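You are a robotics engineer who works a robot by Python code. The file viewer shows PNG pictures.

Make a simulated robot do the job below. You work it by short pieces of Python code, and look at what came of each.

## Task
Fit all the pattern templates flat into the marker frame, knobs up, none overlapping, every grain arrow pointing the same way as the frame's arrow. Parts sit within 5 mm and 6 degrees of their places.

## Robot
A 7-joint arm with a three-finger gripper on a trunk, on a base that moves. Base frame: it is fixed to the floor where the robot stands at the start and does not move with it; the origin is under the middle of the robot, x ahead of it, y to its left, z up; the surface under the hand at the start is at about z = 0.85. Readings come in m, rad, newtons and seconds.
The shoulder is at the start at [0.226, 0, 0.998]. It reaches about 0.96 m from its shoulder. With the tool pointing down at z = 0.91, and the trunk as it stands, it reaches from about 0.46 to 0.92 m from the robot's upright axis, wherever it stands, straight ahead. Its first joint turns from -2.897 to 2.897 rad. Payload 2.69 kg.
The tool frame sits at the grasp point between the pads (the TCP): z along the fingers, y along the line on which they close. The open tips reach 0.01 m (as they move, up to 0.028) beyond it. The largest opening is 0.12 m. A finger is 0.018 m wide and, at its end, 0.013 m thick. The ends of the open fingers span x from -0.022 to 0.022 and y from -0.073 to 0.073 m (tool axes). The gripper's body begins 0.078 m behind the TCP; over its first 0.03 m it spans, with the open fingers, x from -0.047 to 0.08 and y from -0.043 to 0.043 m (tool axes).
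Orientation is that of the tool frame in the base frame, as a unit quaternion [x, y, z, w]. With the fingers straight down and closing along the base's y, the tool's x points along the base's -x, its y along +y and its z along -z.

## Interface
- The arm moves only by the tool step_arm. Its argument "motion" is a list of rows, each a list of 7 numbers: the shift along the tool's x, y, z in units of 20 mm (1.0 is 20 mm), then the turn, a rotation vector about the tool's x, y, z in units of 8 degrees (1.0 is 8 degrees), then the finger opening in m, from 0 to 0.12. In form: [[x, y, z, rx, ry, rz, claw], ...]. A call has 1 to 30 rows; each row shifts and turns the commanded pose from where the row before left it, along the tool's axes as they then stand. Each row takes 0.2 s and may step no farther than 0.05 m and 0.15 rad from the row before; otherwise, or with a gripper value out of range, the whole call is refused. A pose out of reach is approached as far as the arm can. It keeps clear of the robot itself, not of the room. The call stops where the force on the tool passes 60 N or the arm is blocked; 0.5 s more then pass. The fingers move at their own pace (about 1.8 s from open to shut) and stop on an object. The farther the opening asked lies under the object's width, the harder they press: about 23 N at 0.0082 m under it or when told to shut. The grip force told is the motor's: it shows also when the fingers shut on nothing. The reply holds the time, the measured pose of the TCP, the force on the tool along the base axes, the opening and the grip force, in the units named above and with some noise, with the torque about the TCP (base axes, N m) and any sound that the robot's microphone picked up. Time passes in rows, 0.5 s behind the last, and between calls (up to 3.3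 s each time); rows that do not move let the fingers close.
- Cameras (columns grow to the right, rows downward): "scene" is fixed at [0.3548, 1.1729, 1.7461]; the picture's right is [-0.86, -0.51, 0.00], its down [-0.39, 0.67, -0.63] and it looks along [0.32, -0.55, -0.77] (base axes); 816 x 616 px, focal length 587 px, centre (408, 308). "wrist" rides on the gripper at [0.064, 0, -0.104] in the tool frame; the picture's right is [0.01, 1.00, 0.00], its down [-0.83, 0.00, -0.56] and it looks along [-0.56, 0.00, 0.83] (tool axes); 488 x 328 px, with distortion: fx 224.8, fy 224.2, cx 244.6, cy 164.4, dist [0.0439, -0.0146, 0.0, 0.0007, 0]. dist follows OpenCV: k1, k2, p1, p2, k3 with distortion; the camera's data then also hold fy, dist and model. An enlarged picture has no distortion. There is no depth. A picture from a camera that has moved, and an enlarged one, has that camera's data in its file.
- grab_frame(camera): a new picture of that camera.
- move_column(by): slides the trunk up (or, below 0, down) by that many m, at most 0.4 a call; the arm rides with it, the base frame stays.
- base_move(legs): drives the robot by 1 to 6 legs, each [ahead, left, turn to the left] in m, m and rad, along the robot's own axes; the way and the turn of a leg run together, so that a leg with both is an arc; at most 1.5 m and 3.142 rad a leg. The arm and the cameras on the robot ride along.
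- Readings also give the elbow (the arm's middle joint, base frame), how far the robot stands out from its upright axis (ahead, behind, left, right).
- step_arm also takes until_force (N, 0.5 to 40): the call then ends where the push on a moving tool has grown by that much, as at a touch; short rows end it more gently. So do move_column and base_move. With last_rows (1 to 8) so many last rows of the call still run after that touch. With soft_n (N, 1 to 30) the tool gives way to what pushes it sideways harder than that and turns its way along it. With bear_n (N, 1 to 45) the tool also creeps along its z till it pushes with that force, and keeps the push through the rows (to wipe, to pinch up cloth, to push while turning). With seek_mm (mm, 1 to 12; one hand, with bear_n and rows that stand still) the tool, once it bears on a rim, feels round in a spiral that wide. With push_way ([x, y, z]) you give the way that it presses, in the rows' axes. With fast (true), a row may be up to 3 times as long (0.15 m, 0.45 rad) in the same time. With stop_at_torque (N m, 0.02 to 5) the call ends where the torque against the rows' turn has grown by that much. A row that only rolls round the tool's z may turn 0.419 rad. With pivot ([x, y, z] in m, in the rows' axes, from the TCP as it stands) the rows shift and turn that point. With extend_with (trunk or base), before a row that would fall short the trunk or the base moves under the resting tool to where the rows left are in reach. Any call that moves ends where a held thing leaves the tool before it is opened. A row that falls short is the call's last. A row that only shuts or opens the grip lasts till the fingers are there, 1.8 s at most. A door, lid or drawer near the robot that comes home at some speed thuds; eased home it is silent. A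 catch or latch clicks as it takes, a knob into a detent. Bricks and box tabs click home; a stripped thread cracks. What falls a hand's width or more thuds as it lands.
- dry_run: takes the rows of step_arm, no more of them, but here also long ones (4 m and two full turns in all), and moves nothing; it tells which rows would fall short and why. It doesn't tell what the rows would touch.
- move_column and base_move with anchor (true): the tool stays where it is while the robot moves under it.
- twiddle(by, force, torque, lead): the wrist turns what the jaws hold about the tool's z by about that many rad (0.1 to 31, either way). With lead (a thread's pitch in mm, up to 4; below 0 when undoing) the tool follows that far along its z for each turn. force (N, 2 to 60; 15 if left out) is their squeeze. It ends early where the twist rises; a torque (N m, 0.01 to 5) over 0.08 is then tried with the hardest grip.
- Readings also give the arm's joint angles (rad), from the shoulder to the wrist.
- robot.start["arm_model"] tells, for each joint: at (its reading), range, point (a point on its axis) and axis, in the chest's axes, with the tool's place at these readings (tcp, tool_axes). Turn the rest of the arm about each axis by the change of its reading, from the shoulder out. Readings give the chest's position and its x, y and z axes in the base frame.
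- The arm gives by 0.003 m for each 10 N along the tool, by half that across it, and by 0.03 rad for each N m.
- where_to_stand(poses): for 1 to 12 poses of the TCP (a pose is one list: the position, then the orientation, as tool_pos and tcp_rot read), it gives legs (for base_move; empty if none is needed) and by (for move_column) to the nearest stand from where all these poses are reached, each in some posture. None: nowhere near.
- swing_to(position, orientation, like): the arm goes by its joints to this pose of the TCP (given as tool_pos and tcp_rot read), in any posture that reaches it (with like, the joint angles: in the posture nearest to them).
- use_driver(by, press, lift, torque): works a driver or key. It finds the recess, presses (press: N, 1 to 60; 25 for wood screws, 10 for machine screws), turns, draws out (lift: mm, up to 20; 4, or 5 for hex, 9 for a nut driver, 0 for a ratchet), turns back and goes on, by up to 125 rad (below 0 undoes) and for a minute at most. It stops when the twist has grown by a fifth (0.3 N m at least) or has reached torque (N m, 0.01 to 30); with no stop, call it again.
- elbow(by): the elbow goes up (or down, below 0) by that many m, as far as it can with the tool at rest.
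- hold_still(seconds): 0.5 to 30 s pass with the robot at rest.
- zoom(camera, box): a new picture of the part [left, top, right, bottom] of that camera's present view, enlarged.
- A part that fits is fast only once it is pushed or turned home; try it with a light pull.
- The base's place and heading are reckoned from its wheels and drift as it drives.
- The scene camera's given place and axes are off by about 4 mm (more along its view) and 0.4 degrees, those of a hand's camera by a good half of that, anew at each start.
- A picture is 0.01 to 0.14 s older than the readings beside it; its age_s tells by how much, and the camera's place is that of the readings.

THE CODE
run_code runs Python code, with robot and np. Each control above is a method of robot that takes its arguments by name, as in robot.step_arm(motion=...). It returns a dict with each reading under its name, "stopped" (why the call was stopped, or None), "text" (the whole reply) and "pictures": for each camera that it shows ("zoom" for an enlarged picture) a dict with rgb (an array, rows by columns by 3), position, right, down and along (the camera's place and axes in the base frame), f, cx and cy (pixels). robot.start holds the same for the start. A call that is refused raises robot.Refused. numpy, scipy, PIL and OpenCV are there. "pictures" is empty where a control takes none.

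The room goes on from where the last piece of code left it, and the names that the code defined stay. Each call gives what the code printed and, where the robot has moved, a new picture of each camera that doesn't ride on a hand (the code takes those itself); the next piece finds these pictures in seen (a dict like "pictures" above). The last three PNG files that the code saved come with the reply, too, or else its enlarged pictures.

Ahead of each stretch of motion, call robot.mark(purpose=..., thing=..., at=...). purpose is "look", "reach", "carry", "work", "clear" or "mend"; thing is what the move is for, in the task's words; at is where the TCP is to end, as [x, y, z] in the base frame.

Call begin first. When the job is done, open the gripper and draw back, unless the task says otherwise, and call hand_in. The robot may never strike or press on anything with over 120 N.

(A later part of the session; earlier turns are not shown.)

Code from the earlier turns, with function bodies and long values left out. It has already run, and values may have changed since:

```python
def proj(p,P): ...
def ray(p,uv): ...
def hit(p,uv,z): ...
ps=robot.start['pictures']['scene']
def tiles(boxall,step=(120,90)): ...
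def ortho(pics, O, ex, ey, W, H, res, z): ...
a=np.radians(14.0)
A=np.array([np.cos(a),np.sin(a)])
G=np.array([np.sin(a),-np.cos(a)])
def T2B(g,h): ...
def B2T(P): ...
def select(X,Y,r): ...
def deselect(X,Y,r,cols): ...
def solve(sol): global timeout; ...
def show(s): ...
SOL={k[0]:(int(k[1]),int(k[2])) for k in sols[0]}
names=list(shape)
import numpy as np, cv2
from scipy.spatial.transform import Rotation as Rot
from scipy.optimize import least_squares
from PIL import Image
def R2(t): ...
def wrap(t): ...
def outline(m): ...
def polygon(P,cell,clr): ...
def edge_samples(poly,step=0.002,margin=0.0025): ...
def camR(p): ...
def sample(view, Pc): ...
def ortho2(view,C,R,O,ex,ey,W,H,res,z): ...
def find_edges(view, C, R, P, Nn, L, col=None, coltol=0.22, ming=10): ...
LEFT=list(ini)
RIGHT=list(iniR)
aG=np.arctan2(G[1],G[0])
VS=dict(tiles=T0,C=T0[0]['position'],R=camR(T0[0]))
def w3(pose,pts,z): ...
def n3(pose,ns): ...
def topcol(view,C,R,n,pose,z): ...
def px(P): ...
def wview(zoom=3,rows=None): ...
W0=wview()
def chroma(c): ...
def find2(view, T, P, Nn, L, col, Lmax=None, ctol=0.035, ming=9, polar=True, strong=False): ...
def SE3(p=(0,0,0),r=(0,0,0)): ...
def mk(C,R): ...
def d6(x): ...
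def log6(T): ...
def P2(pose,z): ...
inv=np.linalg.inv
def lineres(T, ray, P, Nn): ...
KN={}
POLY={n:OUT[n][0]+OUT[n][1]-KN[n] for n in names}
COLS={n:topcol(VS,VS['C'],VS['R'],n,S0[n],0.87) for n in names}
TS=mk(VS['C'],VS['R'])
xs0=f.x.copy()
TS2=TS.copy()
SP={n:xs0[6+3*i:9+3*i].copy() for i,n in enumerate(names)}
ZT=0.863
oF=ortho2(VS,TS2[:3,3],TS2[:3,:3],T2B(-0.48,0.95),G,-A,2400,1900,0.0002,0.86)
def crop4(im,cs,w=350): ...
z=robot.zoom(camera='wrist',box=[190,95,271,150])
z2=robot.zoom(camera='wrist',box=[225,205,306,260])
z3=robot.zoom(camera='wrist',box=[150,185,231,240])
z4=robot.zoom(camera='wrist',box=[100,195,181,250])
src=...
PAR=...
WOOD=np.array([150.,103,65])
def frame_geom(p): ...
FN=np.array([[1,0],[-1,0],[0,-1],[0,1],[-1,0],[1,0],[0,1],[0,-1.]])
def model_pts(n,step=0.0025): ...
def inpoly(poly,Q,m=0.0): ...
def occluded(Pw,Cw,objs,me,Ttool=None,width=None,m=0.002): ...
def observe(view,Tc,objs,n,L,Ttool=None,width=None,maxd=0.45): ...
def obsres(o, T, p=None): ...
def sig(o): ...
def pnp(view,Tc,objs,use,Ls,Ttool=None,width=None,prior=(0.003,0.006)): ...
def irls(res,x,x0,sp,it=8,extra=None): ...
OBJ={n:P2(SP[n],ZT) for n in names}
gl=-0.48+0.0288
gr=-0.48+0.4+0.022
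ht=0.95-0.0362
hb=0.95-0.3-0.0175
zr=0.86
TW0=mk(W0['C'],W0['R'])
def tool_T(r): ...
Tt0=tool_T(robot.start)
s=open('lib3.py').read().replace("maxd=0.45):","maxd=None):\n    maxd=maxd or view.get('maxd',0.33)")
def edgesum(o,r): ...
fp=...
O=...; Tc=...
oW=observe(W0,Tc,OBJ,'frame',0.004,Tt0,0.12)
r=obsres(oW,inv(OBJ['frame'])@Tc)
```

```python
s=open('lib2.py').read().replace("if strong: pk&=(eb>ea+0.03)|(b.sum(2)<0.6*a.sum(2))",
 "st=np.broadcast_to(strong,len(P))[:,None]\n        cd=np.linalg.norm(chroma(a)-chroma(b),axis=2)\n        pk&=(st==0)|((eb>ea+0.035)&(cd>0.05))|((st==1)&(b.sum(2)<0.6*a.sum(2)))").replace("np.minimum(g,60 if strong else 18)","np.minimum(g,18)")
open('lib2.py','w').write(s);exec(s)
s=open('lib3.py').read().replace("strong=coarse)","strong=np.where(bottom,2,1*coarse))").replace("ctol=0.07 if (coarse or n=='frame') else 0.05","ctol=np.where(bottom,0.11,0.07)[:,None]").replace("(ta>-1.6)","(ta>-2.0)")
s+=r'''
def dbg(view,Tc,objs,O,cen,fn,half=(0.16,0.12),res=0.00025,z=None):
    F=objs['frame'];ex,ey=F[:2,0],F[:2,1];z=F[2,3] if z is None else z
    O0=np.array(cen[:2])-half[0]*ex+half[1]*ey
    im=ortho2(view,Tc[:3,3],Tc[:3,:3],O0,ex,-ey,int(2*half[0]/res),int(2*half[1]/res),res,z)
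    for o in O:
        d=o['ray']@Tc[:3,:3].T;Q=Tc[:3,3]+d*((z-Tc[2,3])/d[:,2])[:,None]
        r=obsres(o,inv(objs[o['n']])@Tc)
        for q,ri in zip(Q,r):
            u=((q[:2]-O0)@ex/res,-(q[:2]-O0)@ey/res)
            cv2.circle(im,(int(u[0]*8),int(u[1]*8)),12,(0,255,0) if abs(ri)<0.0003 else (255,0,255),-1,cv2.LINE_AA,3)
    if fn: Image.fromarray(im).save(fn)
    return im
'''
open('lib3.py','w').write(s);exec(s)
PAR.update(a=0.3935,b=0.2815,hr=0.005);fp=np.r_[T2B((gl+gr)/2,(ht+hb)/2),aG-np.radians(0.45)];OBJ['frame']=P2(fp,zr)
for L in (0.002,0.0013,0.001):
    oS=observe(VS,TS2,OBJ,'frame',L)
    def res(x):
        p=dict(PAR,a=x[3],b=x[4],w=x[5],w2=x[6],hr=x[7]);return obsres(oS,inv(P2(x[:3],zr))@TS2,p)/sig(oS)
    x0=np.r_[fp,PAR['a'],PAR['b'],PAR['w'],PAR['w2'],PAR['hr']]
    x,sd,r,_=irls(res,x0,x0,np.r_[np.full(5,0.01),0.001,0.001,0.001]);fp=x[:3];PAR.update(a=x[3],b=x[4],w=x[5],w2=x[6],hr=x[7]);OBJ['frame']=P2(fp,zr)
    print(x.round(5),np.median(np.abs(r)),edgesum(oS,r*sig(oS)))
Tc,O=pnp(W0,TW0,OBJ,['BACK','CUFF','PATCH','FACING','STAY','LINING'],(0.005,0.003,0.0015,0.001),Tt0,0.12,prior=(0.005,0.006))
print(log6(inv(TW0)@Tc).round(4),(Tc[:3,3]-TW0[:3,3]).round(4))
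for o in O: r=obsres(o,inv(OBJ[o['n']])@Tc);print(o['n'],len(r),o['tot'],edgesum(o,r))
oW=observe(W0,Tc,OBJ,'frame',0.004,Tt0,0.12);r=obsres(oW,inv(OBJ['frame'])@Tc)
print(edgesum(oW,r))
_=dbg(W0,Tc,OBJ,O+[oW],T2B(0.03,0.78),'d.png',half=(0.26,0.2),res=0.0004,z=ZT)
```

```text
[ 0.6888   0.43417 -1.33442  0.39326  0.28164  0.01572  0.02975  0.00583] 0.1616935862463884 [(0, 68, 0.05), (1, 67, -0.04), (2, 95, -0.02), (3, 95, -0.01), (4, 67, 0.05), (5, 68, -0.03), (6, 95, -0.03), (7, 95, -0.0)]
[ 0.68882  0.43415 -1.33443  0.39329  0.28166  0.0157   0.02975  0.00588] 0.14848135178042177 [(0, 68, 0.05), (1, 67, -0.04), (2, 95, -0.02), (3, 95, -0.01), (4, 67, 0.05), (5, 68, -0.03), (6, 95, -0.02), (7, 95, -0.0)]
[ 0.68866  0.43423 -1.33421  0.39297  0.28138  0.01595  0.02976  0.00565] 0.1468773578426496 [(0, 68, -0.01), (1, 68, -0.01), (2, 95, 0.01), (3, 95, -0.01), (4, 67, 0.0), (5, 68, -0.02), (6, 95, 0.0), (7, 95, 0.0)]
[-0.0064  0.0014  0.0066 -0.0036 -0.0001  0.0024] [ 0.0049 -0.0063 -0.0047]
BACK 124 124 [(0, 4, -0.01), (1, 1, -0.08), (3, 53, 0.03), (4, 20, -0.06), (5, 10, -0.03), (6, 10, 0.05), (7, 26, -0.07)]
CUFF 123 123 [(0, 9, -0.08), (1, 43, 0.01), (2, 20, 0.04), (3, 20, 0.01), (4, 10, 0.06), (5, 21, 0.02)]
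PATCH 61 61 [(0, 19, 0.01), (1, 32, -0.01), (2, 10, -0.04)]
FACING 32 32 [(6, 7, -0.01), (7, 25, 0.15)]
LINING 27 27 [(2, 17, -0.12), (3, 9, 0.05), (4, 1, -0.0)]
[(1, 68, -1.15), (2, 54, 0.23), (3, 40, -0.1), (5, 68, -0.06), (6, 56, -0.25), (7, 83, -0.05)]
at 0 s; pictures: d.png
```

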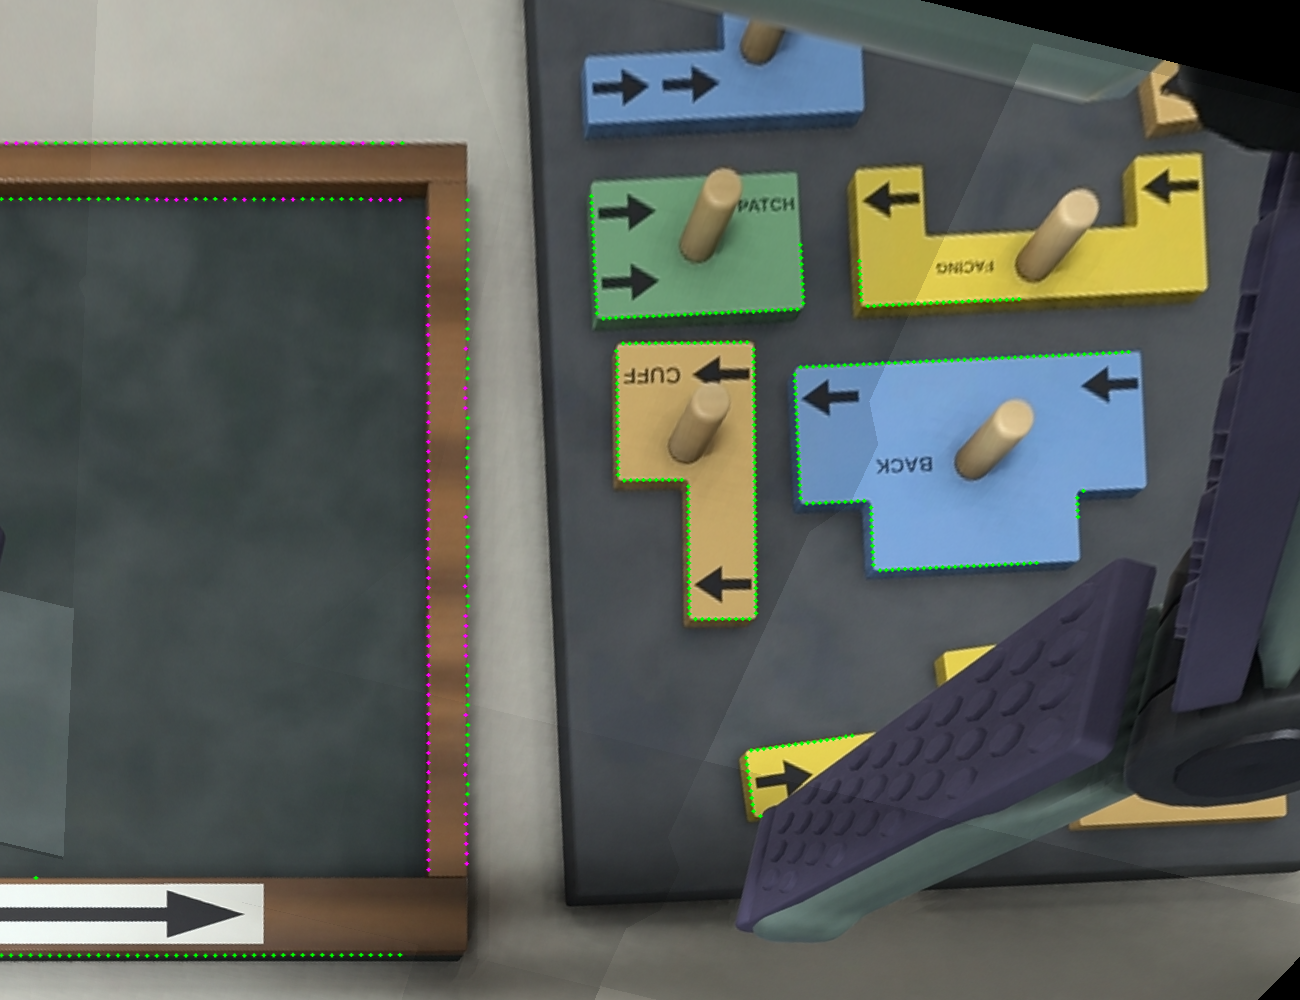

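```python
PAR.update(a=0.3934,b=0.2815,hr=0.0058,w=0.016,w2=0.0298,kh=0.018,kr=0.0077)
zr=0.8592
for L in (0.0013,0.001):
    oS=observe(VS,TS2,OBJ,'frame',L)
    def res(x):
        p=dict(PAR,a=x[3],b=x[4],w=x[5],w2=x[6],hr=x[7]);return obsres(oS,inv(P2(x[:3],zr))@TS2,p)/sig(oS)
    x0=np.r_[fp,PAR['a'],PAR['b'],PAR['w'],PAR['w2'],PAR['hr']]
    x,sd,r,_=irls(res,x0,x0,np.r_[np.full(5,0.01),0.001,0.001,0.001]);fp=x[:3];OBJ['frame']=P2(fp,zr)
print(x.round(5))
TGT={n:np.array([(SOL[n][1]+KN[n][0]-7)*0.028,(5-SOL[n][0]+KN[n][1])*0.028]) for n in names}
def tgtM(n): return np.r_[fp[:2]+R2(fp[2])@TGT[n],fp[2]]
for n in names: print(n,'src',B2T(SP[n][:2]).round(3),'tgt',B2T(tgtM(n)[:2]).round(3),'turn',round(np.degrees(wrap(fp[2]-SP[n][2]))))
def down(p,psi):
    c,s=np.cos(psi),np.sin(psi)
    return mk(p,np.array([[c,s,0],[s,-c,0],[0,0,-1.]]))
def yaw(T): return np.arctan2(T[1,0],T[0,0])
def rows_of(T0,Ts,claws):
    out=[];claws=np.broadcast_to(claws,len(Ts))
    for T,c in zip(Ts,claws):
        d=log6(inv(T0)@T);out.append([*(d[:3]/0.02).tolist(),*(d[3:]/np.radians(8)).tolist(),float(c)]);T0=T
    return out
am=robot.start['arm_model']
def fk(q,chest=np.eye(4)):
    T=np.eye(4);pts=[]
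    for i in range(7):
        p=np.array(am['point'][i]);ax=np.array(am['axis'][i]);ax=ax/np.linalg.norm(ax)
        pts.append((chest@T@np.r_[p,1])[:3])
        R=Rot.from_rotvec(ax*(q[i]-am['at'][i])).as_matrix();T=T@mk(p-R@p,R)
    return chest@T@mk(am['tcp'],np.array(am['tool_axes']).T),np.array(pts)
def virt(stand,P,psi):
    B=P2(np.r_[T2B(*stand),a],0);return inv(B)@down(P,psi)
stand=(0.0,0.225)
for n,kind,psi in [('LOOP','s',200),('LINING','s',180),('DIVIDER','s',100),('LOOP','t',200),('FACING','t',200),('BACK','t',200),('LINING','t',180)]:
    P=SP[n][:2] if kind=='s' else tgtM(n)[:2]
    Ts=[virt(stand,np.r_[P,z],aG+np.radians(psi)) for z in (0.95,0.895)]
    r=robot.dry_run(motion=rows_of(Tt0,Ts,0.12));print(n,kind,Ts[1][:3,3].round(3),r['text'])
print(r.keys())
```

```text
[ 0.68897  0.43357 -1.3342   0.39332  0.28163  0.01597  0.02978  0.00565]
TAB src [-0.701  1.069] tgt [-0.211  0.857] turn -124
GUSSET src [-0.586  1.046] tgt [-0.379  0.844] turn -4
WELT src [-0.591  0.942] tgt [-0.436  0.817] turn -92
BINDING src [-0.766  0.907] tgt [-0.296  0.83 ] turn 91
FRONT src [-0.678  0.833] tgt [-0.127  0.87 ] turn -85
BASE src [-0.561  0.843] tgt [-0.17   0.787] turn 86
STRAP src [-0.779  0.766] tgt [-0.282  0.76 ] turn -91
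YOKE src [-0.661  0.644] tgt [-0.268  0.731] turn -168
COVER src [-0.529  0.69 ] tgt [-0.087  0.674] turn -173
COLLAR src [0.043 1.066] tgt [-0.282  0.788] turn -93
LID src [0.155 1.051] tgt [-0.353  0.69 ] turn 88
LOOP src [0.238 1.114] tgt [-0.129  0.688] turn -2
FLAP src [0.254 0.988] tgt [-0.086  0.8  ] turn 172
STAY src [0.074 0.961] tgt [-0.128  0.744] turn -3
PATCH src [0.05  0.882] tgt [-0.267  0.885] turn -3
FACING src [0.184 0.873] tgt [-0.379  0.9  ] turn 177
CUFF src [0.044 0.802] tgt [-0.423  0.677] turn 179
BACK src [0.159 0.794] tgt [-0.213  0.675] turn 177
LINING src [0.138 0.675] tgt [-0.325  0.648] turn -8
DIVIDER src [0.241 0.691] tgt [-0.38  0.76] turn 177
LOOP s [ 0.889 -0.238  0.895] would fall short: row 1 (row 1: the arm is stretched; short by 0.009 m and 0.017 rad; another posture of the arm reaches the last pose; with extend_with the robot looks for a place from which the rows are in reach)
LINING s [ 0.45  -0.138  0.895] every row is in reach
DIVIDER s [ 0.466 -0.241  0.895] every row is in reach
LOOP t [0.463 0.129 0.895] every row is in reach
FACING t [0.675 0.379 0.895] every row is in reach
BACK t [0.45  0.213 0.895] every row is in reach
LINING t [0.423 0.325 0.895] every row is in reach
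dict_keys(['stopped', 'text', 'every row is in reach', 'pictures'])
at 0 s; pictures: scene
```

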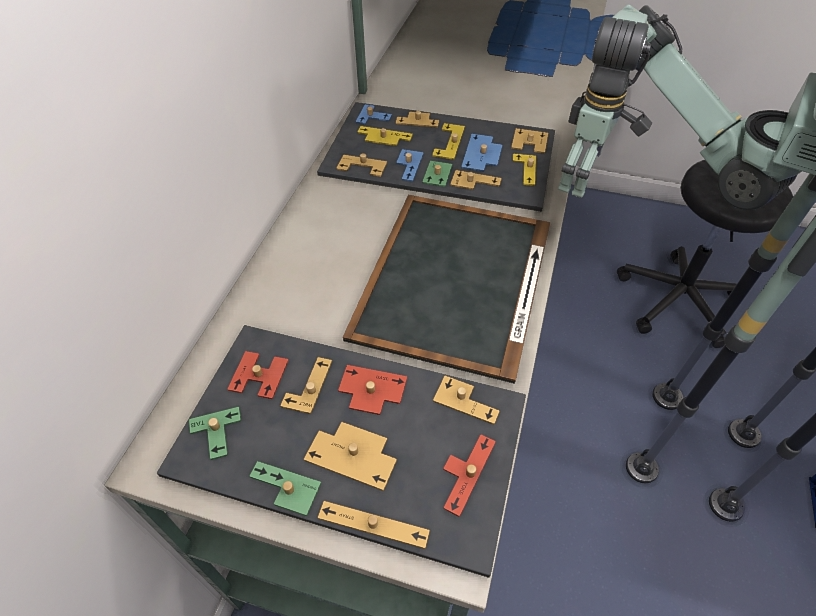

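```python
off0=np.array([-0.0049,0.0063])
for stand in [(0.04,0.24),(0.02,0.245),(0.06,0.235)]:
    print(stand)
    for n,kind,psi in [('LOOP','s',200),('LINING','s',180),('DIVIDER','s',100),('LOOP','t',200),('FACING','t',200),('CUFF','t',200)]:
        P=(SP[n][:2] if kind=='s' else tgtM(n)[:2])+off0
        Ts=[virt(stand,np.r_[P,z],aG+np.radians(psi)) for z in (0.945,0.895)]
        r=robot.dry_run(motion=rows_of(Tt0,Ts,0.12));print(' ',n,kind,Ts[1][:3,3].round(3),r['text'])
for x in (0.46,0.44,0.42,0.40):
    Ts=[down([x,-0.05,z],np.pi*0.6) for z in (0.95,0.895)]
    print(x,robot.dry_run(motion=rows_of(Tt0,Ts,0.12))['text'])
```

```text
(0.04, 0.24)
  LOOP s [ 0.871 -0.19   0.895] every row is in reach
  LINING s [ 0.432 -0.09   0.895] would fall short: row 2 (row 2: joint 4 at its end (1 is at the shoulder); short by 0.02 m and 0.0 rad; the last pose is in reach with the trunk moved by -0.05 m; with extend_with the robot looks for a place from which the rows are in reach)
  DIVIDER s [ 0.448 -0.193  0.895] every row is in reach
  LOOP t [0.445 0.176 0.895] every row is in reach
  FACING t [0.657 0.426 0.895] every row is in reach
  CUFF t [0.433 0.47  0.895] every row is in reach
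(0.02, 0.245)
  LOOP s [ 0.866 -0.21   0.895] every row is in reach
  LINING s [ 0.427 -0.11   0.895] would fall short: row 2 (row 2: joint 4 at its end (1 is at the shoulder); short by 0.011 m and 0.0 rad; the last pose is in reach with the trunk moved by -0.05 m; with extend_with the robot looks for a place from which the rows are in reach)
  DIVIDER s [ 0.443 -0.213  0.895] every row is in reach
  LOOP t [0.44  0.156 0.895] every row is in reach
  FACING t [0.652 0.406 0.895] every row is in reach
  CUFF t [0.428 0.45  0.895] every row is in reach
(0.06, 0.235)
  LOOP s [ 0.876 -0.17   0.895] every row is in reach
  LINING s [ 0.437 -0.07   0.895] would fall short: row 2 (row 2: joint 4 at its end (1 is at the shoulder); short by 0.024 m and 0.0 rad; the last pose is in reach with the trunk moved by -0.05 m; with extend_with the robot looks for a place from which the rows are in reach)
  DIVIDER s [ 0.453 -0.173  0.895] every row is in reach
  LOOP t [0.45  0.196 0.895] every row is in reach
  FACING t [0.662 0.446 0.895] every row is in reach
  CUFF t [0.438 0.49  0.895] every row is in reach
0.46 every row is in reach
0.44 would fall short: row 2 (row 2: joint 4 at its end (1 is at the shoulder); short by 0.028 m and 0.0 rad; the last pose is in reach with the trunk moved by -0.05 m; with extend_with the robot looks for a place from which the rows are in reach)
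0.42 would fall short: row 2 (row 2: joint 4 at its end (1 is at the shoulder); short by 0.052 m and 0.0 rad; the last pose is in reach with the trunk moved by -0.1 m; with extend_with the robot looks for a place from which the rows are in reach)
0.4 would fall short: row 1, 2 (row 1: joint 4 at its end (1 is at the shoulder); short by 0.029 m and 0.105 rad; the last pose is in reach with the trunk moved by -0.1 m; with extend_with the robot looks for a place from which the rows are in reach)
at 0 s; pictures: scene
```

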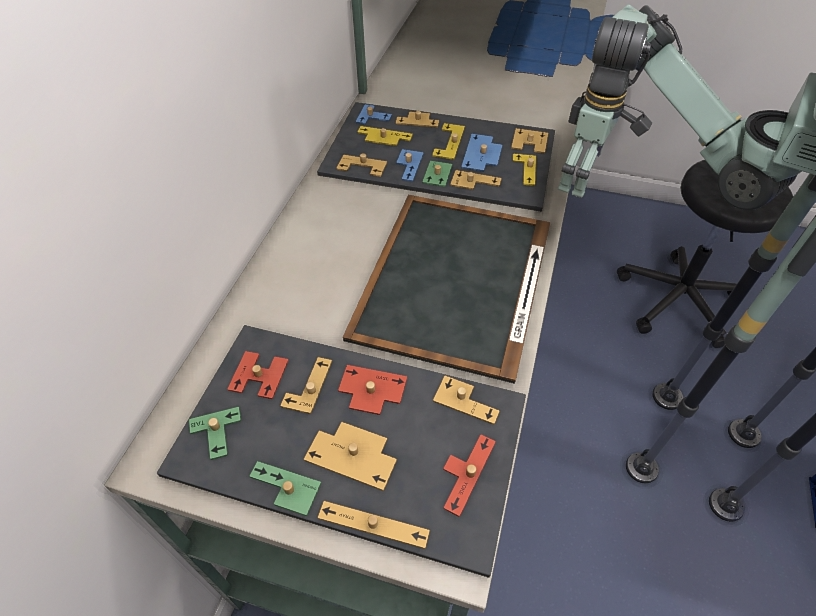

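```python
for uv in [(812,480),(814,530),(600,600),(800,600),(625,272),(643,325)]:
    P=hit(ps,np.array(uv),0.0);print(uv,P.round(3),B2T(P).round(3))
robot.mark(purpose='reach',thing='pattern templates on the right board',at=[0.706,0.322,1.068])
r=robot.base_move(legs=[[0.19,0.073,0.0]])
print(r['text'])
LAST=r
W1=wview();W1['maxd']=0.7;W1['r']=r
print(inv(tool_T(r))@mk(W1['C'],W1['R']))
```

```text
(812, 480) [-0.352 -0.096  0.   ] [ 0.008 -0.365]
(814, 530) [-0.377  0.067  0.   ] [-0.156 -0.35 ]
(600, 600) [0.103 0.566 0.   ] [-0.525  0.237]
(800, 600) [-0.368  0.29   0.   ] [-0.371 -0.287]
(625, 272) [ 0.414 -0.662  0.   ] [0.742 0.241]
(643, 325) [ 0.273 -0.431  0.   ] [0.484 0.161]
time_s: 1.9
tool_pos: [0.7077, 0.3243, 1.0682]
tcp_rot: [-0.001, 1.0, 0.0, 0.0]
wrist_force: [-0.3, -0.9, -0.1]
moment: [0.0, 0.02, 0.02]
gripper_width: 0.1201
grasp_force: 0.0
joint angles: [0.36, 2.0, -1.031, 1.85, -0.976, 1.911, -1.426]
elbow: [0.7229, -0.0094, 1.1625]
trunk travel left (down, up): [-0.575, 0.038]
robot x, y, heading: [0.1868, 0.0717, 0.001]
stands out: [0.608, 0.306, 0.331, 0.306]
chest position: [0.3171, 0.0735, 0.9986]
chest axes: [[1.0, 0.0009, -0.0001], [-0.0009, 1.0, 0.0], [0.0001, 0.0, 1.0]]
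[[ 3.39022719e-03 -8.32107413e-01 -5.54604147e-01  6.39010722e-02]
 [ 9.99993866e-01  2.33288878e-03  2.61266050e-03 -4.72198928e-04]
 [-8.80184376e-04 -5.54609602e-01  8.32110218e-01 -1.04600000e-01]
 [ 0.00000000e+00  0.00000000e+00  0.00000000e+00  1.00000000e+00]]
at 2 s; pictures: scene, 091_zoom.png, 092_zoom.png, 093_zoom.png
```

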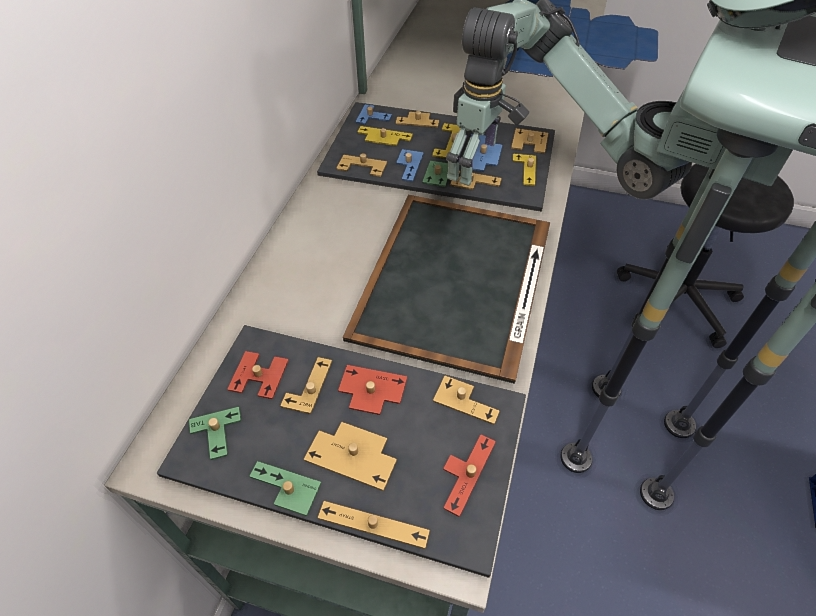

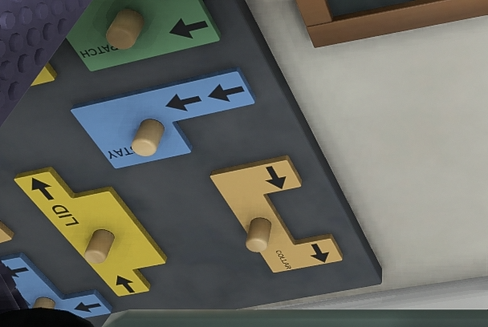

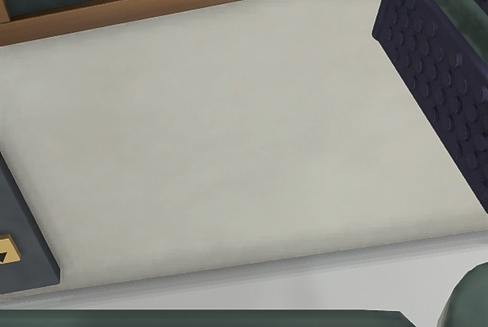

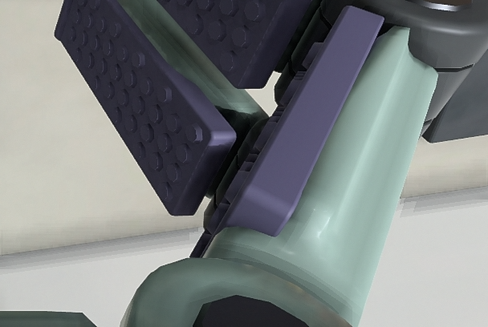

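```python
Mnom=mk([0.0637,0.0002,-0.1043],camR(dict(right=np.array([0.004,1,-0.0017]),down=np.array([-0.8315,0.0023,-0.5556]),along=np.array([-0.5556,0.0036,0.8315]))))
Tc0,O0=pnp(W0,Tc,OBJ,['frame','BACK','CUFF','PATCH','FACING','STAY','LINING'],(0.001,0.001),Tt0,0.12,prior=(0.01,0.01))
print((TW0[:3,3]-Tc0[:3,3]).round(4),log6(inv(Tc0)@TW0).round(4))
B=TW0@inv(Tc0)
TW1=mk(W1['C'],W1['R']);Tg=inv(B)@TW1
Tc1,O1=pnp(W1,Tg,OBJ,['frame']+RIGHT,(0.006,0.003,0.0015,0.001,0.0008),Tg@inv(Mnom),0.12,prior=(0.01,0.01))
print((TW1[:3,3]-Tc1[:3,3]).round(4),log6(inv(Tc1)@TW1).round(4))
for o in O1: r_=obsres(o,inv(OBJ[o['n']])@Tc1);print(o['n'],len(r_),o['tot'],edgesum(o,r_))
_=dbg(W1,Tc1,OBJ,O1,T2B(-0.1,0.88),'d.png',half=(0.36,0.26),res=0.0006,z=ZT)

def finger_clear(d,psi,w):
    # distance from the fingers to a knob at offset d (table axes)
    x=d[0]*np.cos(psi)+d[1]*np.sin(psi);y=d[0]*np.sin(psi)-d[1]*np.cos(psi)
    def rd(hx,y0,y1): return np.hypot(np.maximum(np.abs(x)-hx,0),np.maximum(np.maximum(y0-y,y-y1),0))
    return np.minimum(rd(0.022,0.006,w/2+0.016),rd(0.009,-w/2-0.016,-0.006))-0.008
def q7rng(P,sh,psi):
    d=P-sh;az=np.arctan2(d[1],d[0]);az=az if az>-1 else az+2*np.pi
    dl=np.arccos(min(1,np.hypot(np.linalg.norm(d),0.1)/0.724));return az+0.4*dl-psi,az+dl*1.1-psi
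def plan(order,shs,psi0,P0,placed):
    PS=np.radians(np.arange(-120,400,5.0));placed=list(placed);left=[n for n in names if n not in placed]
    states={psi0:(0,[])};Pp=P0
    for n in order:
        sh=np.array(shs[n]);s=B2T(SP[n][:2]);t=B2T(tgtM(n)[:2]);left.remove(n);D=wrap(fp[2]-SP[n][2]);new={}
        for dl in ([D] if abs(D)<2.6 else [D,D-np.sign(D)*2*np.pi]):
            for pg in PS:
                pt=pg+dl
                q=np.abs(np.r_[q7rng(s,sh,pg),q7rng(t,sh,pt)]).max()
                if q>2.7: continue
                cs=min([finger_clear(B2T(SP[m][:2])-s,pg,0.034) for m in left]+[1]);ct=min([finger_clear(B2T(tgtM(m)[:2])-t,pt,0.026) for m in placed]+[1])
                if min(cs,ct)<0.006 or s[1]+0.095*np.sin(pg)>1.14: continue
                if n=='LOOP' and np.sin(pg)>-0.3: continue
                c0=max(0,0.014-min(cs,ct))*300+max(0,q-2.2)*2+0.01*abs(dl)
                c,path=min(((c+max(0,abs(pg-p)/0.14-np.linalg.norm(s-Pp)/0.045)*0.2+0.3*abs(pg-p),path) for p,(c,path) in states.items()),key=lambda z:z[0])
                key=round(float(pt),4)
                if key not in new or new[key][0]>c+c0: new[key]=(c+c0,path+[(n,pg,dl,cs,ct,q)])
        states=new;Pp=t;placed.append(n)
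    return min(states.values(),key=lambda z:z[0])
ORD_R=['CUFF','LINING','LID','DIVIDER','FACING','PATCH','COLLAR','BACK','STAY','FLAP','LOOP']
ORD_L=['WELT','GUSSET','BINDING','STRAP','YOKE','TAB','BASE','FRONT','COVER']
shs={n:(0.025,0.418) for n in ORD_R};shs['LOOP']=(0.06,0.463);shs.update({n:(-0.525,0.417) for n in ORD_L})
c,path=plan(ORD_R+ORD_L,shs,np.pi-aG,B2T([0.7077,0.3243]),[])
for p in path: print(p[0],np.degrees([p[1],p[2],p[1]+p[2]]).round(),np.round(p[3:],3))
```

```text
[-0.0048  0.008   0.0072] [ 0.0081  0.     -0.0086  0.0072 -0.002  -0.0012]
[-0.0025  0.0082  0.0051] [ 0.0082  0.0008 -0.0056  0.0056 -0.0024 -0.0029]
frame 190 224 [(1, 51, 0.7), (2, 53, -0.04), (5, 42, -0.7), (6, 44, -0.03)]
COLLAR 97 97 [(0, 10, 0.09), (1, 9, 0.05), (2, 20, 0.08), (3, 23, 0.04), (5, 4, 0.12), (6, 10, 0.07), (7, 21, 0.08)]
LID 72 72 [(2, 25, 0.02), (3, 10, 0.11), (4, 10, 0.06), (5, 6, 0.05), (6, 21, 0.08)]
STAY 123 123 [(0, 10, -0.05), (1, 21, 0.03), (2, 9, -0.13), (3, 43, 0.01), (4, 20, 0.02), (5, 20, 0.02)]
PATCH 74 74 [(0, 20, -0.1), (1, 15, 0.1), (2, 7, 0.04), (3, 32, 0.03)]
CUFF 75 75 [(1, 24, 0.06), (2, 10, -0.18), (3, 20, -0.06), (5, 21, -0.02)]
BACK 37 37 [(0, 10, 0.01), (2, 11, -0.08), (4, 6, -0.1), (6, 10, -0.06)]
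LINING 45 45 [(1, 10, 0.13), (3, 9, -0.1), (4, 22, -0.03), (5, 4, 0.07)]
CUFF [ 245. -181.   64.] [0.045 1.    2.36 ]
LINING [90. -8. 82.] [0.062 0.064 2.157]
LID [ 20.  88. 108.] [0.07  0.019 1.578]
DIVIDER [ 45. 177. 222.] [0.09  0.037 1.269]
FACING [ 215. -183.   32.] [0.051 0.096 2.248]
PATCH [100.  -3.  97.] [0.044 0.075 1.185]
COLLAR [150. -93.  57.] [0.075 0.069 2.171]
BACK [ 15. 177. 192.] [0.145 0.086 2.03 ]
STAY [125.  -3. 122.] [0.134 0.072 1.004]
FLAP [ 55. 172. 227.] [0.093 0.041 1.721]
LOOP [200.  -2. 198.] [0.788 0.016 2.05 ]
WELT [170. -92.  78.] [0.062 0.035 1.041]
GUSSET [65. -4. 61.] [0.075 0.032 1.152]
BINDING [ 60.  91. 151.] [0.073 0.015 1.747]
STRAP [160. -91.  69.] [0.074 0.009 0.783]
YOKE [ 130. -168.  -38.] [0.094 0.011 2.609]
TAB [ 135. -124.   11.] [0.202 0.033 1.531]
BASE [ 30.  86. 116.] [0.091 0.026 2.143]
FRONT [205. -85. 120.] [0.165 0.047 1.298]
COVER [ 150. -173.  -23.] [1.    0.014 1.783]
at 2 s; pictures: d.png
```

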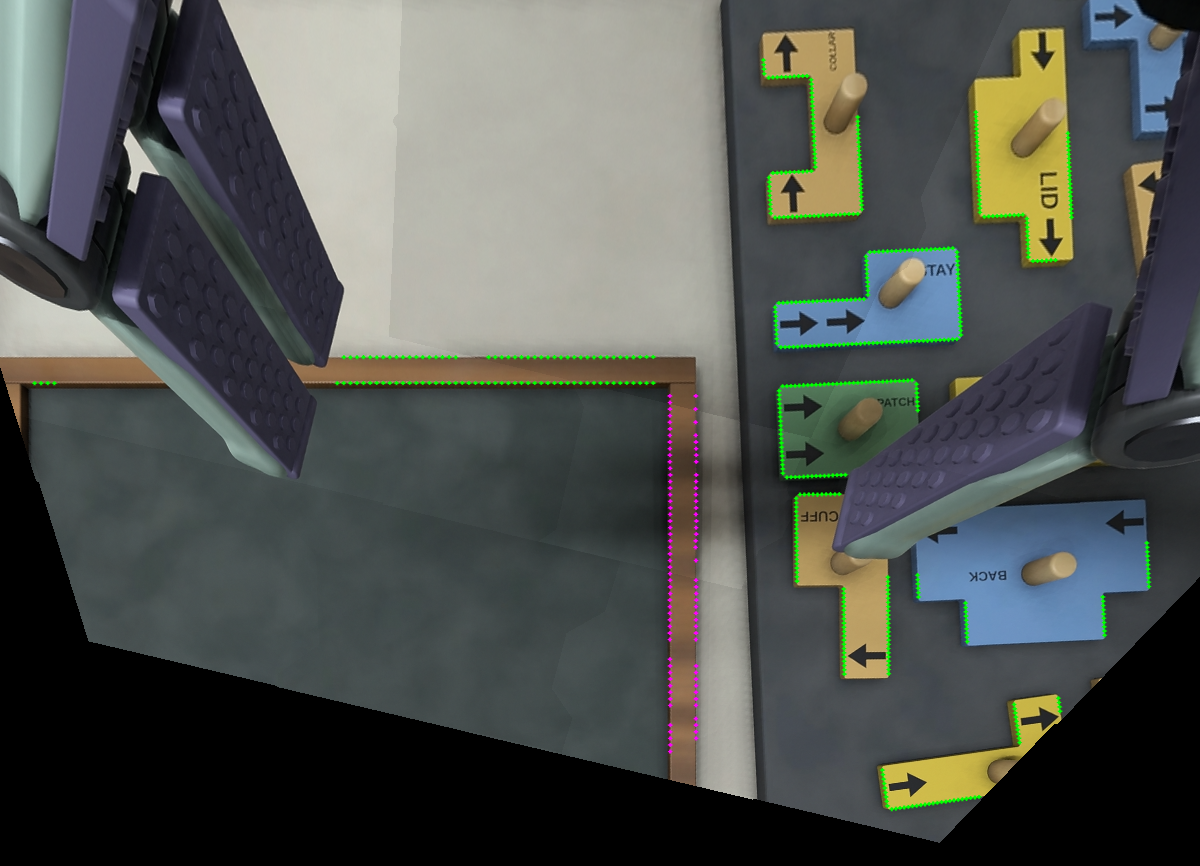

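```python
src=r'''
GK=['clr','bev','a','b','w','w2','hr','bevr','th']
def bundle(views,state,it=6,verbose=True):
    # views: dicts with T (camera in the map), O (observations, each with 'key'); state[key]=[x,y,th,zname]; ZS: heights
    idx={};x=[];sp=[]
    def add(k,v,s):
        idx[k]=np.arange(len(x),len(x)+len(v));x.extend(v);sp.extend(s)
    add('g',[PAR[k] for k in GK],[3e-4,3e-4,1e-3,1e-3,3e-4,3e-4,3e-4,3e-4,3e-4])
    for z in ZS: add('z'+z,[ZS[z]],[1e-6 if z=='R' else 0.003])
    for i,v in enumerate(views): add(('c',i),np.zeros(6),[1e-6,1e-6,0.01,0.01,0.01,1e-6] if i==0 else [0.02]*6)
    for k in sorted({o['key'] for v in views for o in v['O']}): add(k,state[k][:3],[0.01,0.01,0.1])
    x=np.array(x,float);x0=x.copy();sp=np.array(sp)
    def cam(v,d): T=v['T'].copy();T[:3,3]+=d[:3];T[:3,:3]=Rot.from_rotvec(d[3:]).as_matrix()@T[:3,:3];return T
    for _ in range(it):
        H=np.diag(1/sp**2);g=(x-x0)/sp**2;allr=[]
        for i,v in enumerate(views):
            for o in v['O']:
                ii=np.r_[idx[('c',i)],idx[o['key']],idx['z'+state[o['key']][3]],idx['g']];s=sig(o)
                def f(y): return obsres(o,inv(P2(y[6:9],y[9]))@cam(v,y[:6]),dict(PAR,**dict(zip(GK,y[10:]))))/s
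                y=x[ii];r=f(y);J=np.stack([(f(y+1e-6*e)-r)/1e-6 for e in np.eye(len(y))],1)
                w=1/(1+r**2/(9 if _<2 else 1));H[np.ix_(ii,ii)]+=J.T@(w[:,None]*J);g[ii]+=J.T@(w*r);allr.append(r*s)
        x-=np.linalg.solve(H,g)
    sd=np.sqrt(np.diag(inv(H)))
    PAR.update(dict(zip(GK,x[idx['g']].tolist())))
    for z in ZS: ZS[z]=float(x[idx['z'+z]][0])
    for i,v in enumerate(views): v['T']=cam(v,x[idx[('c',i)]])
    for k in idx:
        if k in state: state[k][:3]=x[idx[k]].tolist()
    if verbose: print({k:round(PAR[k]*1e3,2) for k in GK},{z:round(ZS[z],5) for z in ZS},'mad %.3f'%(np.median(np.abs(np.concatenate(allr)))*1e3),(sd[:9+len(ZS)]*1e3).round(2))
'''
open('lib4.py','w').write(src);exec(src)
ZS={'R':ZT,'L':ZT,'F':zr}
ST={n:[*SP[n],'L' if n in LEFT else 'R'] for n in names};ST['frame']=[*fp,'F']
KEY={n:n for n in ST}
def objs_now(): return {n:P2(ST[k][:3],ZS[ST[k][3]]) for n,k in KEY.items() if k}
def keyed(O):
    O=[o for o in O if o]
    for o in O: o['key']=KEY[o['n']]
    return O
VS['T']=TS2.copy();W0['T']=Tc0;W1['T']=Tc1
for L in (0.0012,0.0008):
    OBJ=objs_now()
    VS['O']=keyed([observe(VS,VS['T'],OBJ,n,L) for n in OBJ])
    for W in (W0,W1): W['O']=keyed([observe(W,W['T'],OBJ,n,L,W['T']@inv(Mnom),0.12) for n in OBJ])
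    bundle([VS,W0,W1],ST)
OBJ=objs_now()
for W in (VS,W0,W1):
    for o in W['O']:
        if o['n']=='frame': print(edgesum(o,obsres(o,inv(OBJ['frame'])@W['T'])))
for W,Tg in ((W0,TW0),(W1,TW1)): print((Tg[:3,3]-W['T'][:3,3]).round(4),log6(Tg@inv(W['T']))[3:].round(4))
print(VS['T'][:3,3])
```

```text
{'clr': 0.72, 'bev': -0.17, 'a': 392.91, 'b': 281.33, 'w': 16.06, 'w2': 29.76, 'hr': 5.77, 'bevr': 0.7, 'th': 4.0} {'R': 0.863, 'L': 0.86277, 'F': 0.86003} mad 0.031 [0.03 0.11 0.16 0.13 0.08 0.04 0.13 0.15 0.3  0.   0.41 0.09]
{'clr': 0.74, 'bev': -0.23, 'a': 392.81, 'b': 281.2, 'w': 16.1, 'w2': 29.76, 'hr': 5.8, 'bevr': 0.78, 'th': 4.0} {'R': 0.863, 'L': 0.86242, 'F': 0.86009} mad 0.030 [0.03 0.11 0.16 0.12 0.08 0.04 0.13 0.15 0.3  0.   0.39 0.09]
[(0, 68, 0.05), (1, 68, 0.05), (2, 95, 0.07), (3, 95, 0.06), (4, 68, 0.01), (5, 68, -0.02), (6, 95, -0.03), (7, 95, -0.07)]
[(1, 68, 0.07), (2, 49, 0.12), (3, 41, 0.07), (5, 65, 0.06), (6, 50, 0.01), (7, 83, -0.06)]
[(0, 4, -0.09), (1, 51, 0.04), (2, 53, 0.07), (5, 47, -0.06), (6, 44, -0.09)]
[-0.0049  0.0064  0.0045] [-0.0013  0.0035  0.0022]
[-0.0031  0.0077  0.005 ] [-0.0026  0.0049  0.0021]
[0.3548     1.1729     1.74555005]
at 2 s; pictures: none, as the robot has not moved
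```

```python
def planeview(view,Tc,O,e1,e2,W,H,res):
    # image of a plane given in the frame in which Tc is the camera pose
    Rp=np.stack([e1,e2,np.cross(e1,e2)],1);Tp=inv(mk(O,Rp))@Tc
    return ortho2(view,Tp[:3,3],Tp[:3,:3],(0,0),(1,0),(0,1),W,H,res,0.0)
def padview(view,Mc,w,z0=-0.035,z1=0.035):
    ims=[]
    for y in (-w/2,w/2):
        im=planeview(view,Mc,np.array([-0.03,y,z0]),np.array([1.,0,0]),np.array([0,0,1.]),600,int((z1-z0)/1e-4),1e-4)
        im=np.clip(im.astype(float)*1.8,0,255).astype(np.uint8)
        for x in ((-9,0,9) if y<0 else (-22,-4,4,22)): cv2.line(im,(300+x*10,0),(300+x*10,im.shape[0]),(255,255,0),1)
        for z in (0,0.01,0.028): cv2.line(im,(0,int(round((z-z0)/1e-4))),(600,int(round((z-z0)/1e-4))),(255,0,0),1)
        ims.append(im)
    return np.hstack(ims)
Image.fromarray(padview(W1,Mnom,0.12)).save('pad.png')
```

```text
at 2 s; pictures: pad.png
```

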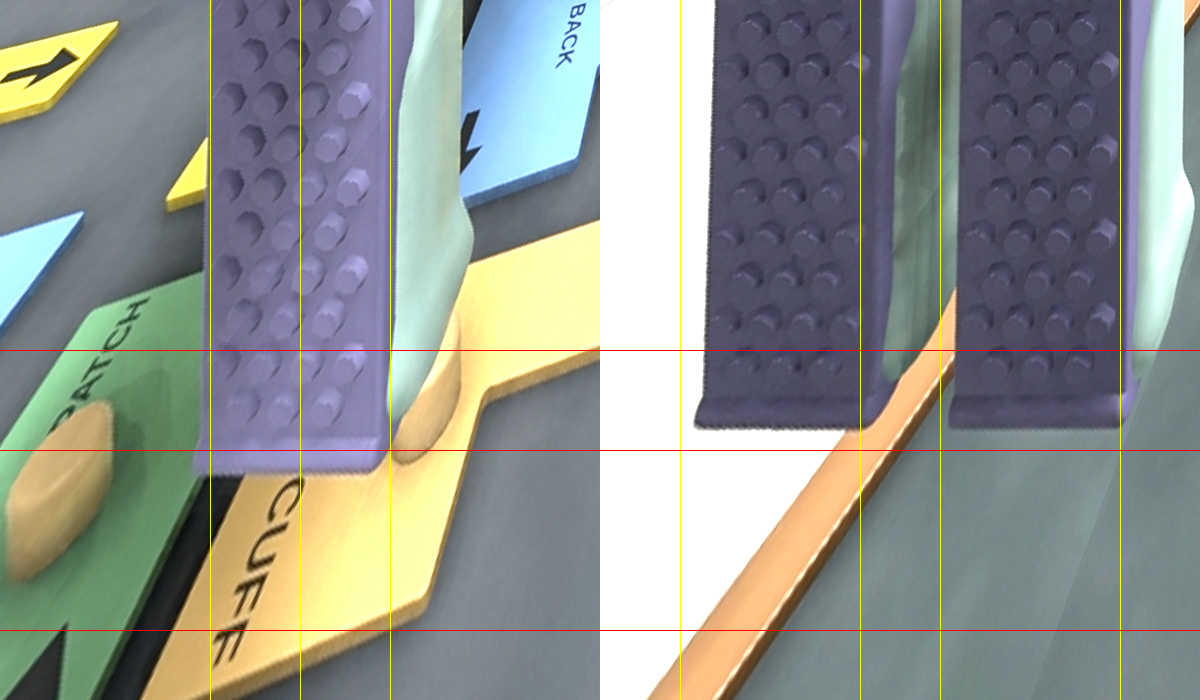

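```python
src=r'''
FING=[(np.array([0,-0.06,0.01]),np.array([-0.0015,-0.06,0.0123])),(np.array([0,0.06,0.01]),np.array([0.0011,0.06,0.0078]))]
def avgT(Ts):
    d=np.mean([log6(inv(Ts[0])@T) for T in Ts],0);return Ts[0]@d6(d)
def calib(verbose=True):
    # hand camera mount, map->readings for each stand, map->commanded pose for each segment
    global Mc
    sts=sorted({v['stand'] for v in LOG});sgs=sorted({v['seg'] for v in LOG if v.get('cmd') is not None})
    for v in LOG:
        BR.setdefault(v['stand'],v['read']@inv(v['T']@inv(Mc)))
        if v.get('cmd') is not None: BC.setdefault(v['seg'],v['cmd']@inv(v['T']@inv(Mc)))
    def un(x): return Mnom@d6(x[:6]),{s:BR[s]@d6(x[6+6*i:12+6*i]) for i,s in enumerate(sts)},{s:BC[s]@d6(x[6+6*(i+len(sts)):12+6*(i+len(sts))]) for i,s in enumerate(sgs)}
    def res(x):
        M,br,bc=un(x);Mi=inv(M);out=[x[:6]/np.r_[[0.0025]*3,[0.0045]*3]]
        for P,Pn in FING:
            a_=(Mi@np.r_[P,1])[:3];b_=(inv(Mnom)@np.r_[Pn,1])[:3];out.append((a_[:2]/a_[2]-b_[:2]/b_[2])*0.13/0.0004)
        for s in sts: out.append(br[s][2,:2]/0.0007)
        for v in LOG:
            Tt=v['T']@Mi
            out.append(log6(inv(v['read'])@br[v['stand']]@Tt)/np.r_[[0.0005]*3,[0.0015]*3])
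            if v.get('cmd') is not None: out.append(log6(inv(v['cmd'])@bc[v['seg']]@Tt)/np.r_[[0.0006]*3,[0.003]*3])
        return np.concatenate(out)
    x=np.r_[log6(inv(Mnom)@Mc),np.zeros(6*(len(sts)+len(sgs)))]
    f=least_squares(res,x,loss='soft_l1',x_scale=1e-3,max_nfev=12)
    Mc,br,bc=un(f.x);BR.update(br);BC.update(bc)
    if verbose: print('mount',(Mc[:3,3]*1e3).round(2),(f.x[3:6]*1e3).round(1),'rms %.2f'%np.sqrt(np.mean(f.fun**2)))
def cmdM(): return inv(BC[SEG])@CMD
def go(Ts,claws,**kw):
    # Ts: tool poses in the map
    global CMD,LAST,CLAW
    rows=rows_of(cmdM(),Ts,claws)
    r=robot.step_arm(motion=rows,**kw)
    CMD=BC[SEG]@Ts[-1];LAST=r;CLAW=rows[-1][6]
    print('t %.1f'%r['time_s'],'rows',len(rows),'F',r['wrist_force'],'M',r['moment'],'w',r['gripper_width'],'gf',r['grasp_force'],'q',r['joint angles'],'elbow z',r['elbow'][2],'trunk',r['trunk travel left (down, up)'][1],'STOP '+str(r['stopped']) if r['stopped'] else '')
    ex=[l for l in r['text'].split('\n') if l.split(':')[0] not in ('time_s','tool_pos','tcp_rot','wrist_force','moment','gripper_width','grasp_force','joint angles','elbow','trunk travel left (down, up)','robot x, y, heading','stands out','chest position','chest axes')]
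    if ex: print('  ',ex)
    return r
def mark(purpose,thing,T): robot.mark(purpose=purpose,thing=thing,at=(BR[STAND]@T)[:3,3].round(4).tolist())
def prof(n):
    v=np.minimum(1,np.minimum(np.arange(n)+1,n-np.arange(n))/3.0)
    return np.cumsum(v)/v.sum()
def path(T0,p1,psi1,dpsi,zc,pre,post,sh=None,vmax=0.044,wmax=0.145):
    # pre/post: heights of the rows before and after the travel, which are straight up and down
    p0=T0[:3,3];psi0=psi1-dpsi;d=np.array(p1[:2])-p0[:2]
    ss=np.linspace(0,1,101);XY=p0[:2]+ss[:,None]*d
    if sh is not None:
        nrm=np.array([-d[1],d[0]])/np.linalg.norm(d);nrm*=np.sign(nrm@(XY[50]-sh))
        lim=min(0.275,np.linalg.norm(XY[[0,-1]]-sh,axis=1).min()-0.002)
        for b in np.arange(0,0.2,0.005):
            Q=XY+b*np.sin(np.pi*ss)[:,None]*nrm
            if np.linalg.norm(Q-sh,axis=1).min()>=lim: XY=Q;break
    for n in range(2,60):
        s=prof(n);Q=np.c_[np.interp(s,ss,XY[:,0]),np.interp(s,ss,XY[:,1])]
        if np.linalg.norm(np.diff(np.vstack([p0[:2],Q]),axis=0),axis=1).max()<=vmax and abs(dpsi)*np.diff(np.r_[0,s]).max()<=wmax: break
    za=pre[-1] if len(pre) else p0[2];zb=post[0];i=np.arange(1,n+1)
    if zc is None: z=za+(zb-za)*s
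    else: z=np.minimum(zc-(zc-za)*np.clip(1-i/3,0,1)**2,zc-(zc-zb)*np.clip(1-(n-i)/3,0,1)**2)
    Ts=[down([*p0[:2],zz],psi0) for zz in pre]+[down([*q,zz],psi0+dpsi*si) for q,zz,si in zip(Q,z,s)]+[down([*p1[:2],zz],psi1) for zz in post[1:]]
    return Ts
def reading(r,v): return avgT([tool_T(r),mk(v['C'],v['R'])@inv(Mnom)])
def near(T,objs,d=0.3): return [n for n in objs if n=='frame' or np.linalg.norm(objs[n][:2,3]-T[:2,3])<d]
def look(Ls=(0.003,0.0015,0.001,0.0008),log=True):
    v=wview();v['r']=LAST;v['read']=reading(LAST,v);v['stand']=STAND;v['seg']=SEG;v['cmd']=CMD.copy();v['w']=LAST['gripper_width']
    objs=objs_now();Tg=inv(BR[STAND])@v['read']@Mc
    v['T'],O=pnp(v,Tg,objs,near(Tg,objs),Ls,Tg@inv(Mc),v['w'],prior=(0.002,0.003));v['O']=keyed(O)
    report(v,objs)
    if log: LOG.append(v)
    return v
def report(v,objs):
    Tt=v['T']@inv(Mc);s=[]
    for o in v['O']:
        r=obsres(o,inv(objs[o['n']])@v['T']);s.append('%s %d/%d %.2f'%(o['n'],(np.abs(r)<3e-4).sum(),o['tot'],np.median(np.abs(r))*1e3))
    print(' fit:',', '.join(s))
    print(' tool-cmd',(log6(inv(cmdM())@Tt)*1e3).round(1),'tool-read',(log6(inv(inv(BR[STAND])@v['read'])@Tt)*1e3).round(1))
'''
open('lib5.py','w').write(src);exec(src)
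Mc=Mnom.copy();BR={};BC={};STAND=1;SEG=1
W0.update(read=reading(robot.start,W0),stand=0,seg=0,cmd=None,w=0.12)
W1.update(read=reading(W1['r'],W1),stand=1,seg=1,w=0.12)
CMD=down(W1['read'][:3,3],np.pi+0.001);W1['cmd']=CMD.copy()
LOG=[W0,W1];calib()
print(log6(BR[0]).round(4),log6(BR[1]).round(4))
PLAN={p[0]:(p[1]+aG,p[2]) for p in path_} if 'path_' in globals() else None
c_,path_=plan(ORD_R+ORD_L,shs,np.pi-aG,B2T([0.7077,0.3243]),[])
PLAN={p[0]:(p[1]+aG,p[2]) for p in path_}
def shoulder(): return (inv(BR[STAND])@np.r_[np.array(LAST['chest position'])+0.1*np.array(LAST['chest axes'][0]),1])[:2]
n='CUFF';ZG=ZS['R']+0.031
T0_=cmdM();psi=PLAN[n][0]
Ts=path(T0_,ST[n][:2],psi,wrap(psi-yaw(T0_)),None,[],[ZG+0.03],vmax=0.03)
print(len(Ts),robot.dry_run(motion=rows_of(cmdM(),Ts,0.034))['text'])
mark('reach','CUFF template',Ts[-1]);r=go(Ts,0.034)
V=look();calib()
Image.fromarray(padview(V,Mc,V['w'],-0.02,0.04)).save('pad.png')
Image.fromarray(r['pictures']['wrist']['rgb'] if 'wrist' in r['pictures'] else robot.grab_frame(camera='wrist')['pictures']['wrist']['rgb']).resize((976,656),Image.LANCZOS).save('w.png')
_=dbg(V,V['T'],objs_now(),V['O'],ST[n][:2],'d.png',z=ZS['R'])
```

```text
mount [  63.7    0.2 -104.3] [-0. -0. -0.] rms 1.83
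[-0.0095  0.0031  0.0069 -0.0017  0.0041  0.0019] [-0.0073  0.004   0.0084 -0.0022  0.0044  0.0024]
9 every row is in reach
t 4.1 rows 9 F [-0.2, -0.5, -1.1] M [-0.03, 0.05, -0.02] w 0.0343 gf 0.1 q [0.885, 1.796, -1.218, 2.119, -1.183, 1.742, -1.644] elbow z 1.0872 trunk 0.038 
   ["joints allow a turn about the tool's z of: [4.712, -1.396]"]
 fit: STAY 17/17 0.03, PATCH 47/47 0.03, FACING 21/21 0.03, CUFF 56/56 0.03, BACK 73/73 0.04, LINING 24/24 0.06, DIVIDER 4/4 0.04, frame 79/87 0.10
 tool-cmd [ 0.4  0.3  0.7 -2.7  3.2 -2.7] tool-read [-0.5 -0.6 -0.5  1.2  0.9 -1.3]
mount [  63.7    0.2 -104.3] [ 0. -0. -0.] rms 1.63
at 4 s; pictures: scene, pad.png, w.png, d.png
```

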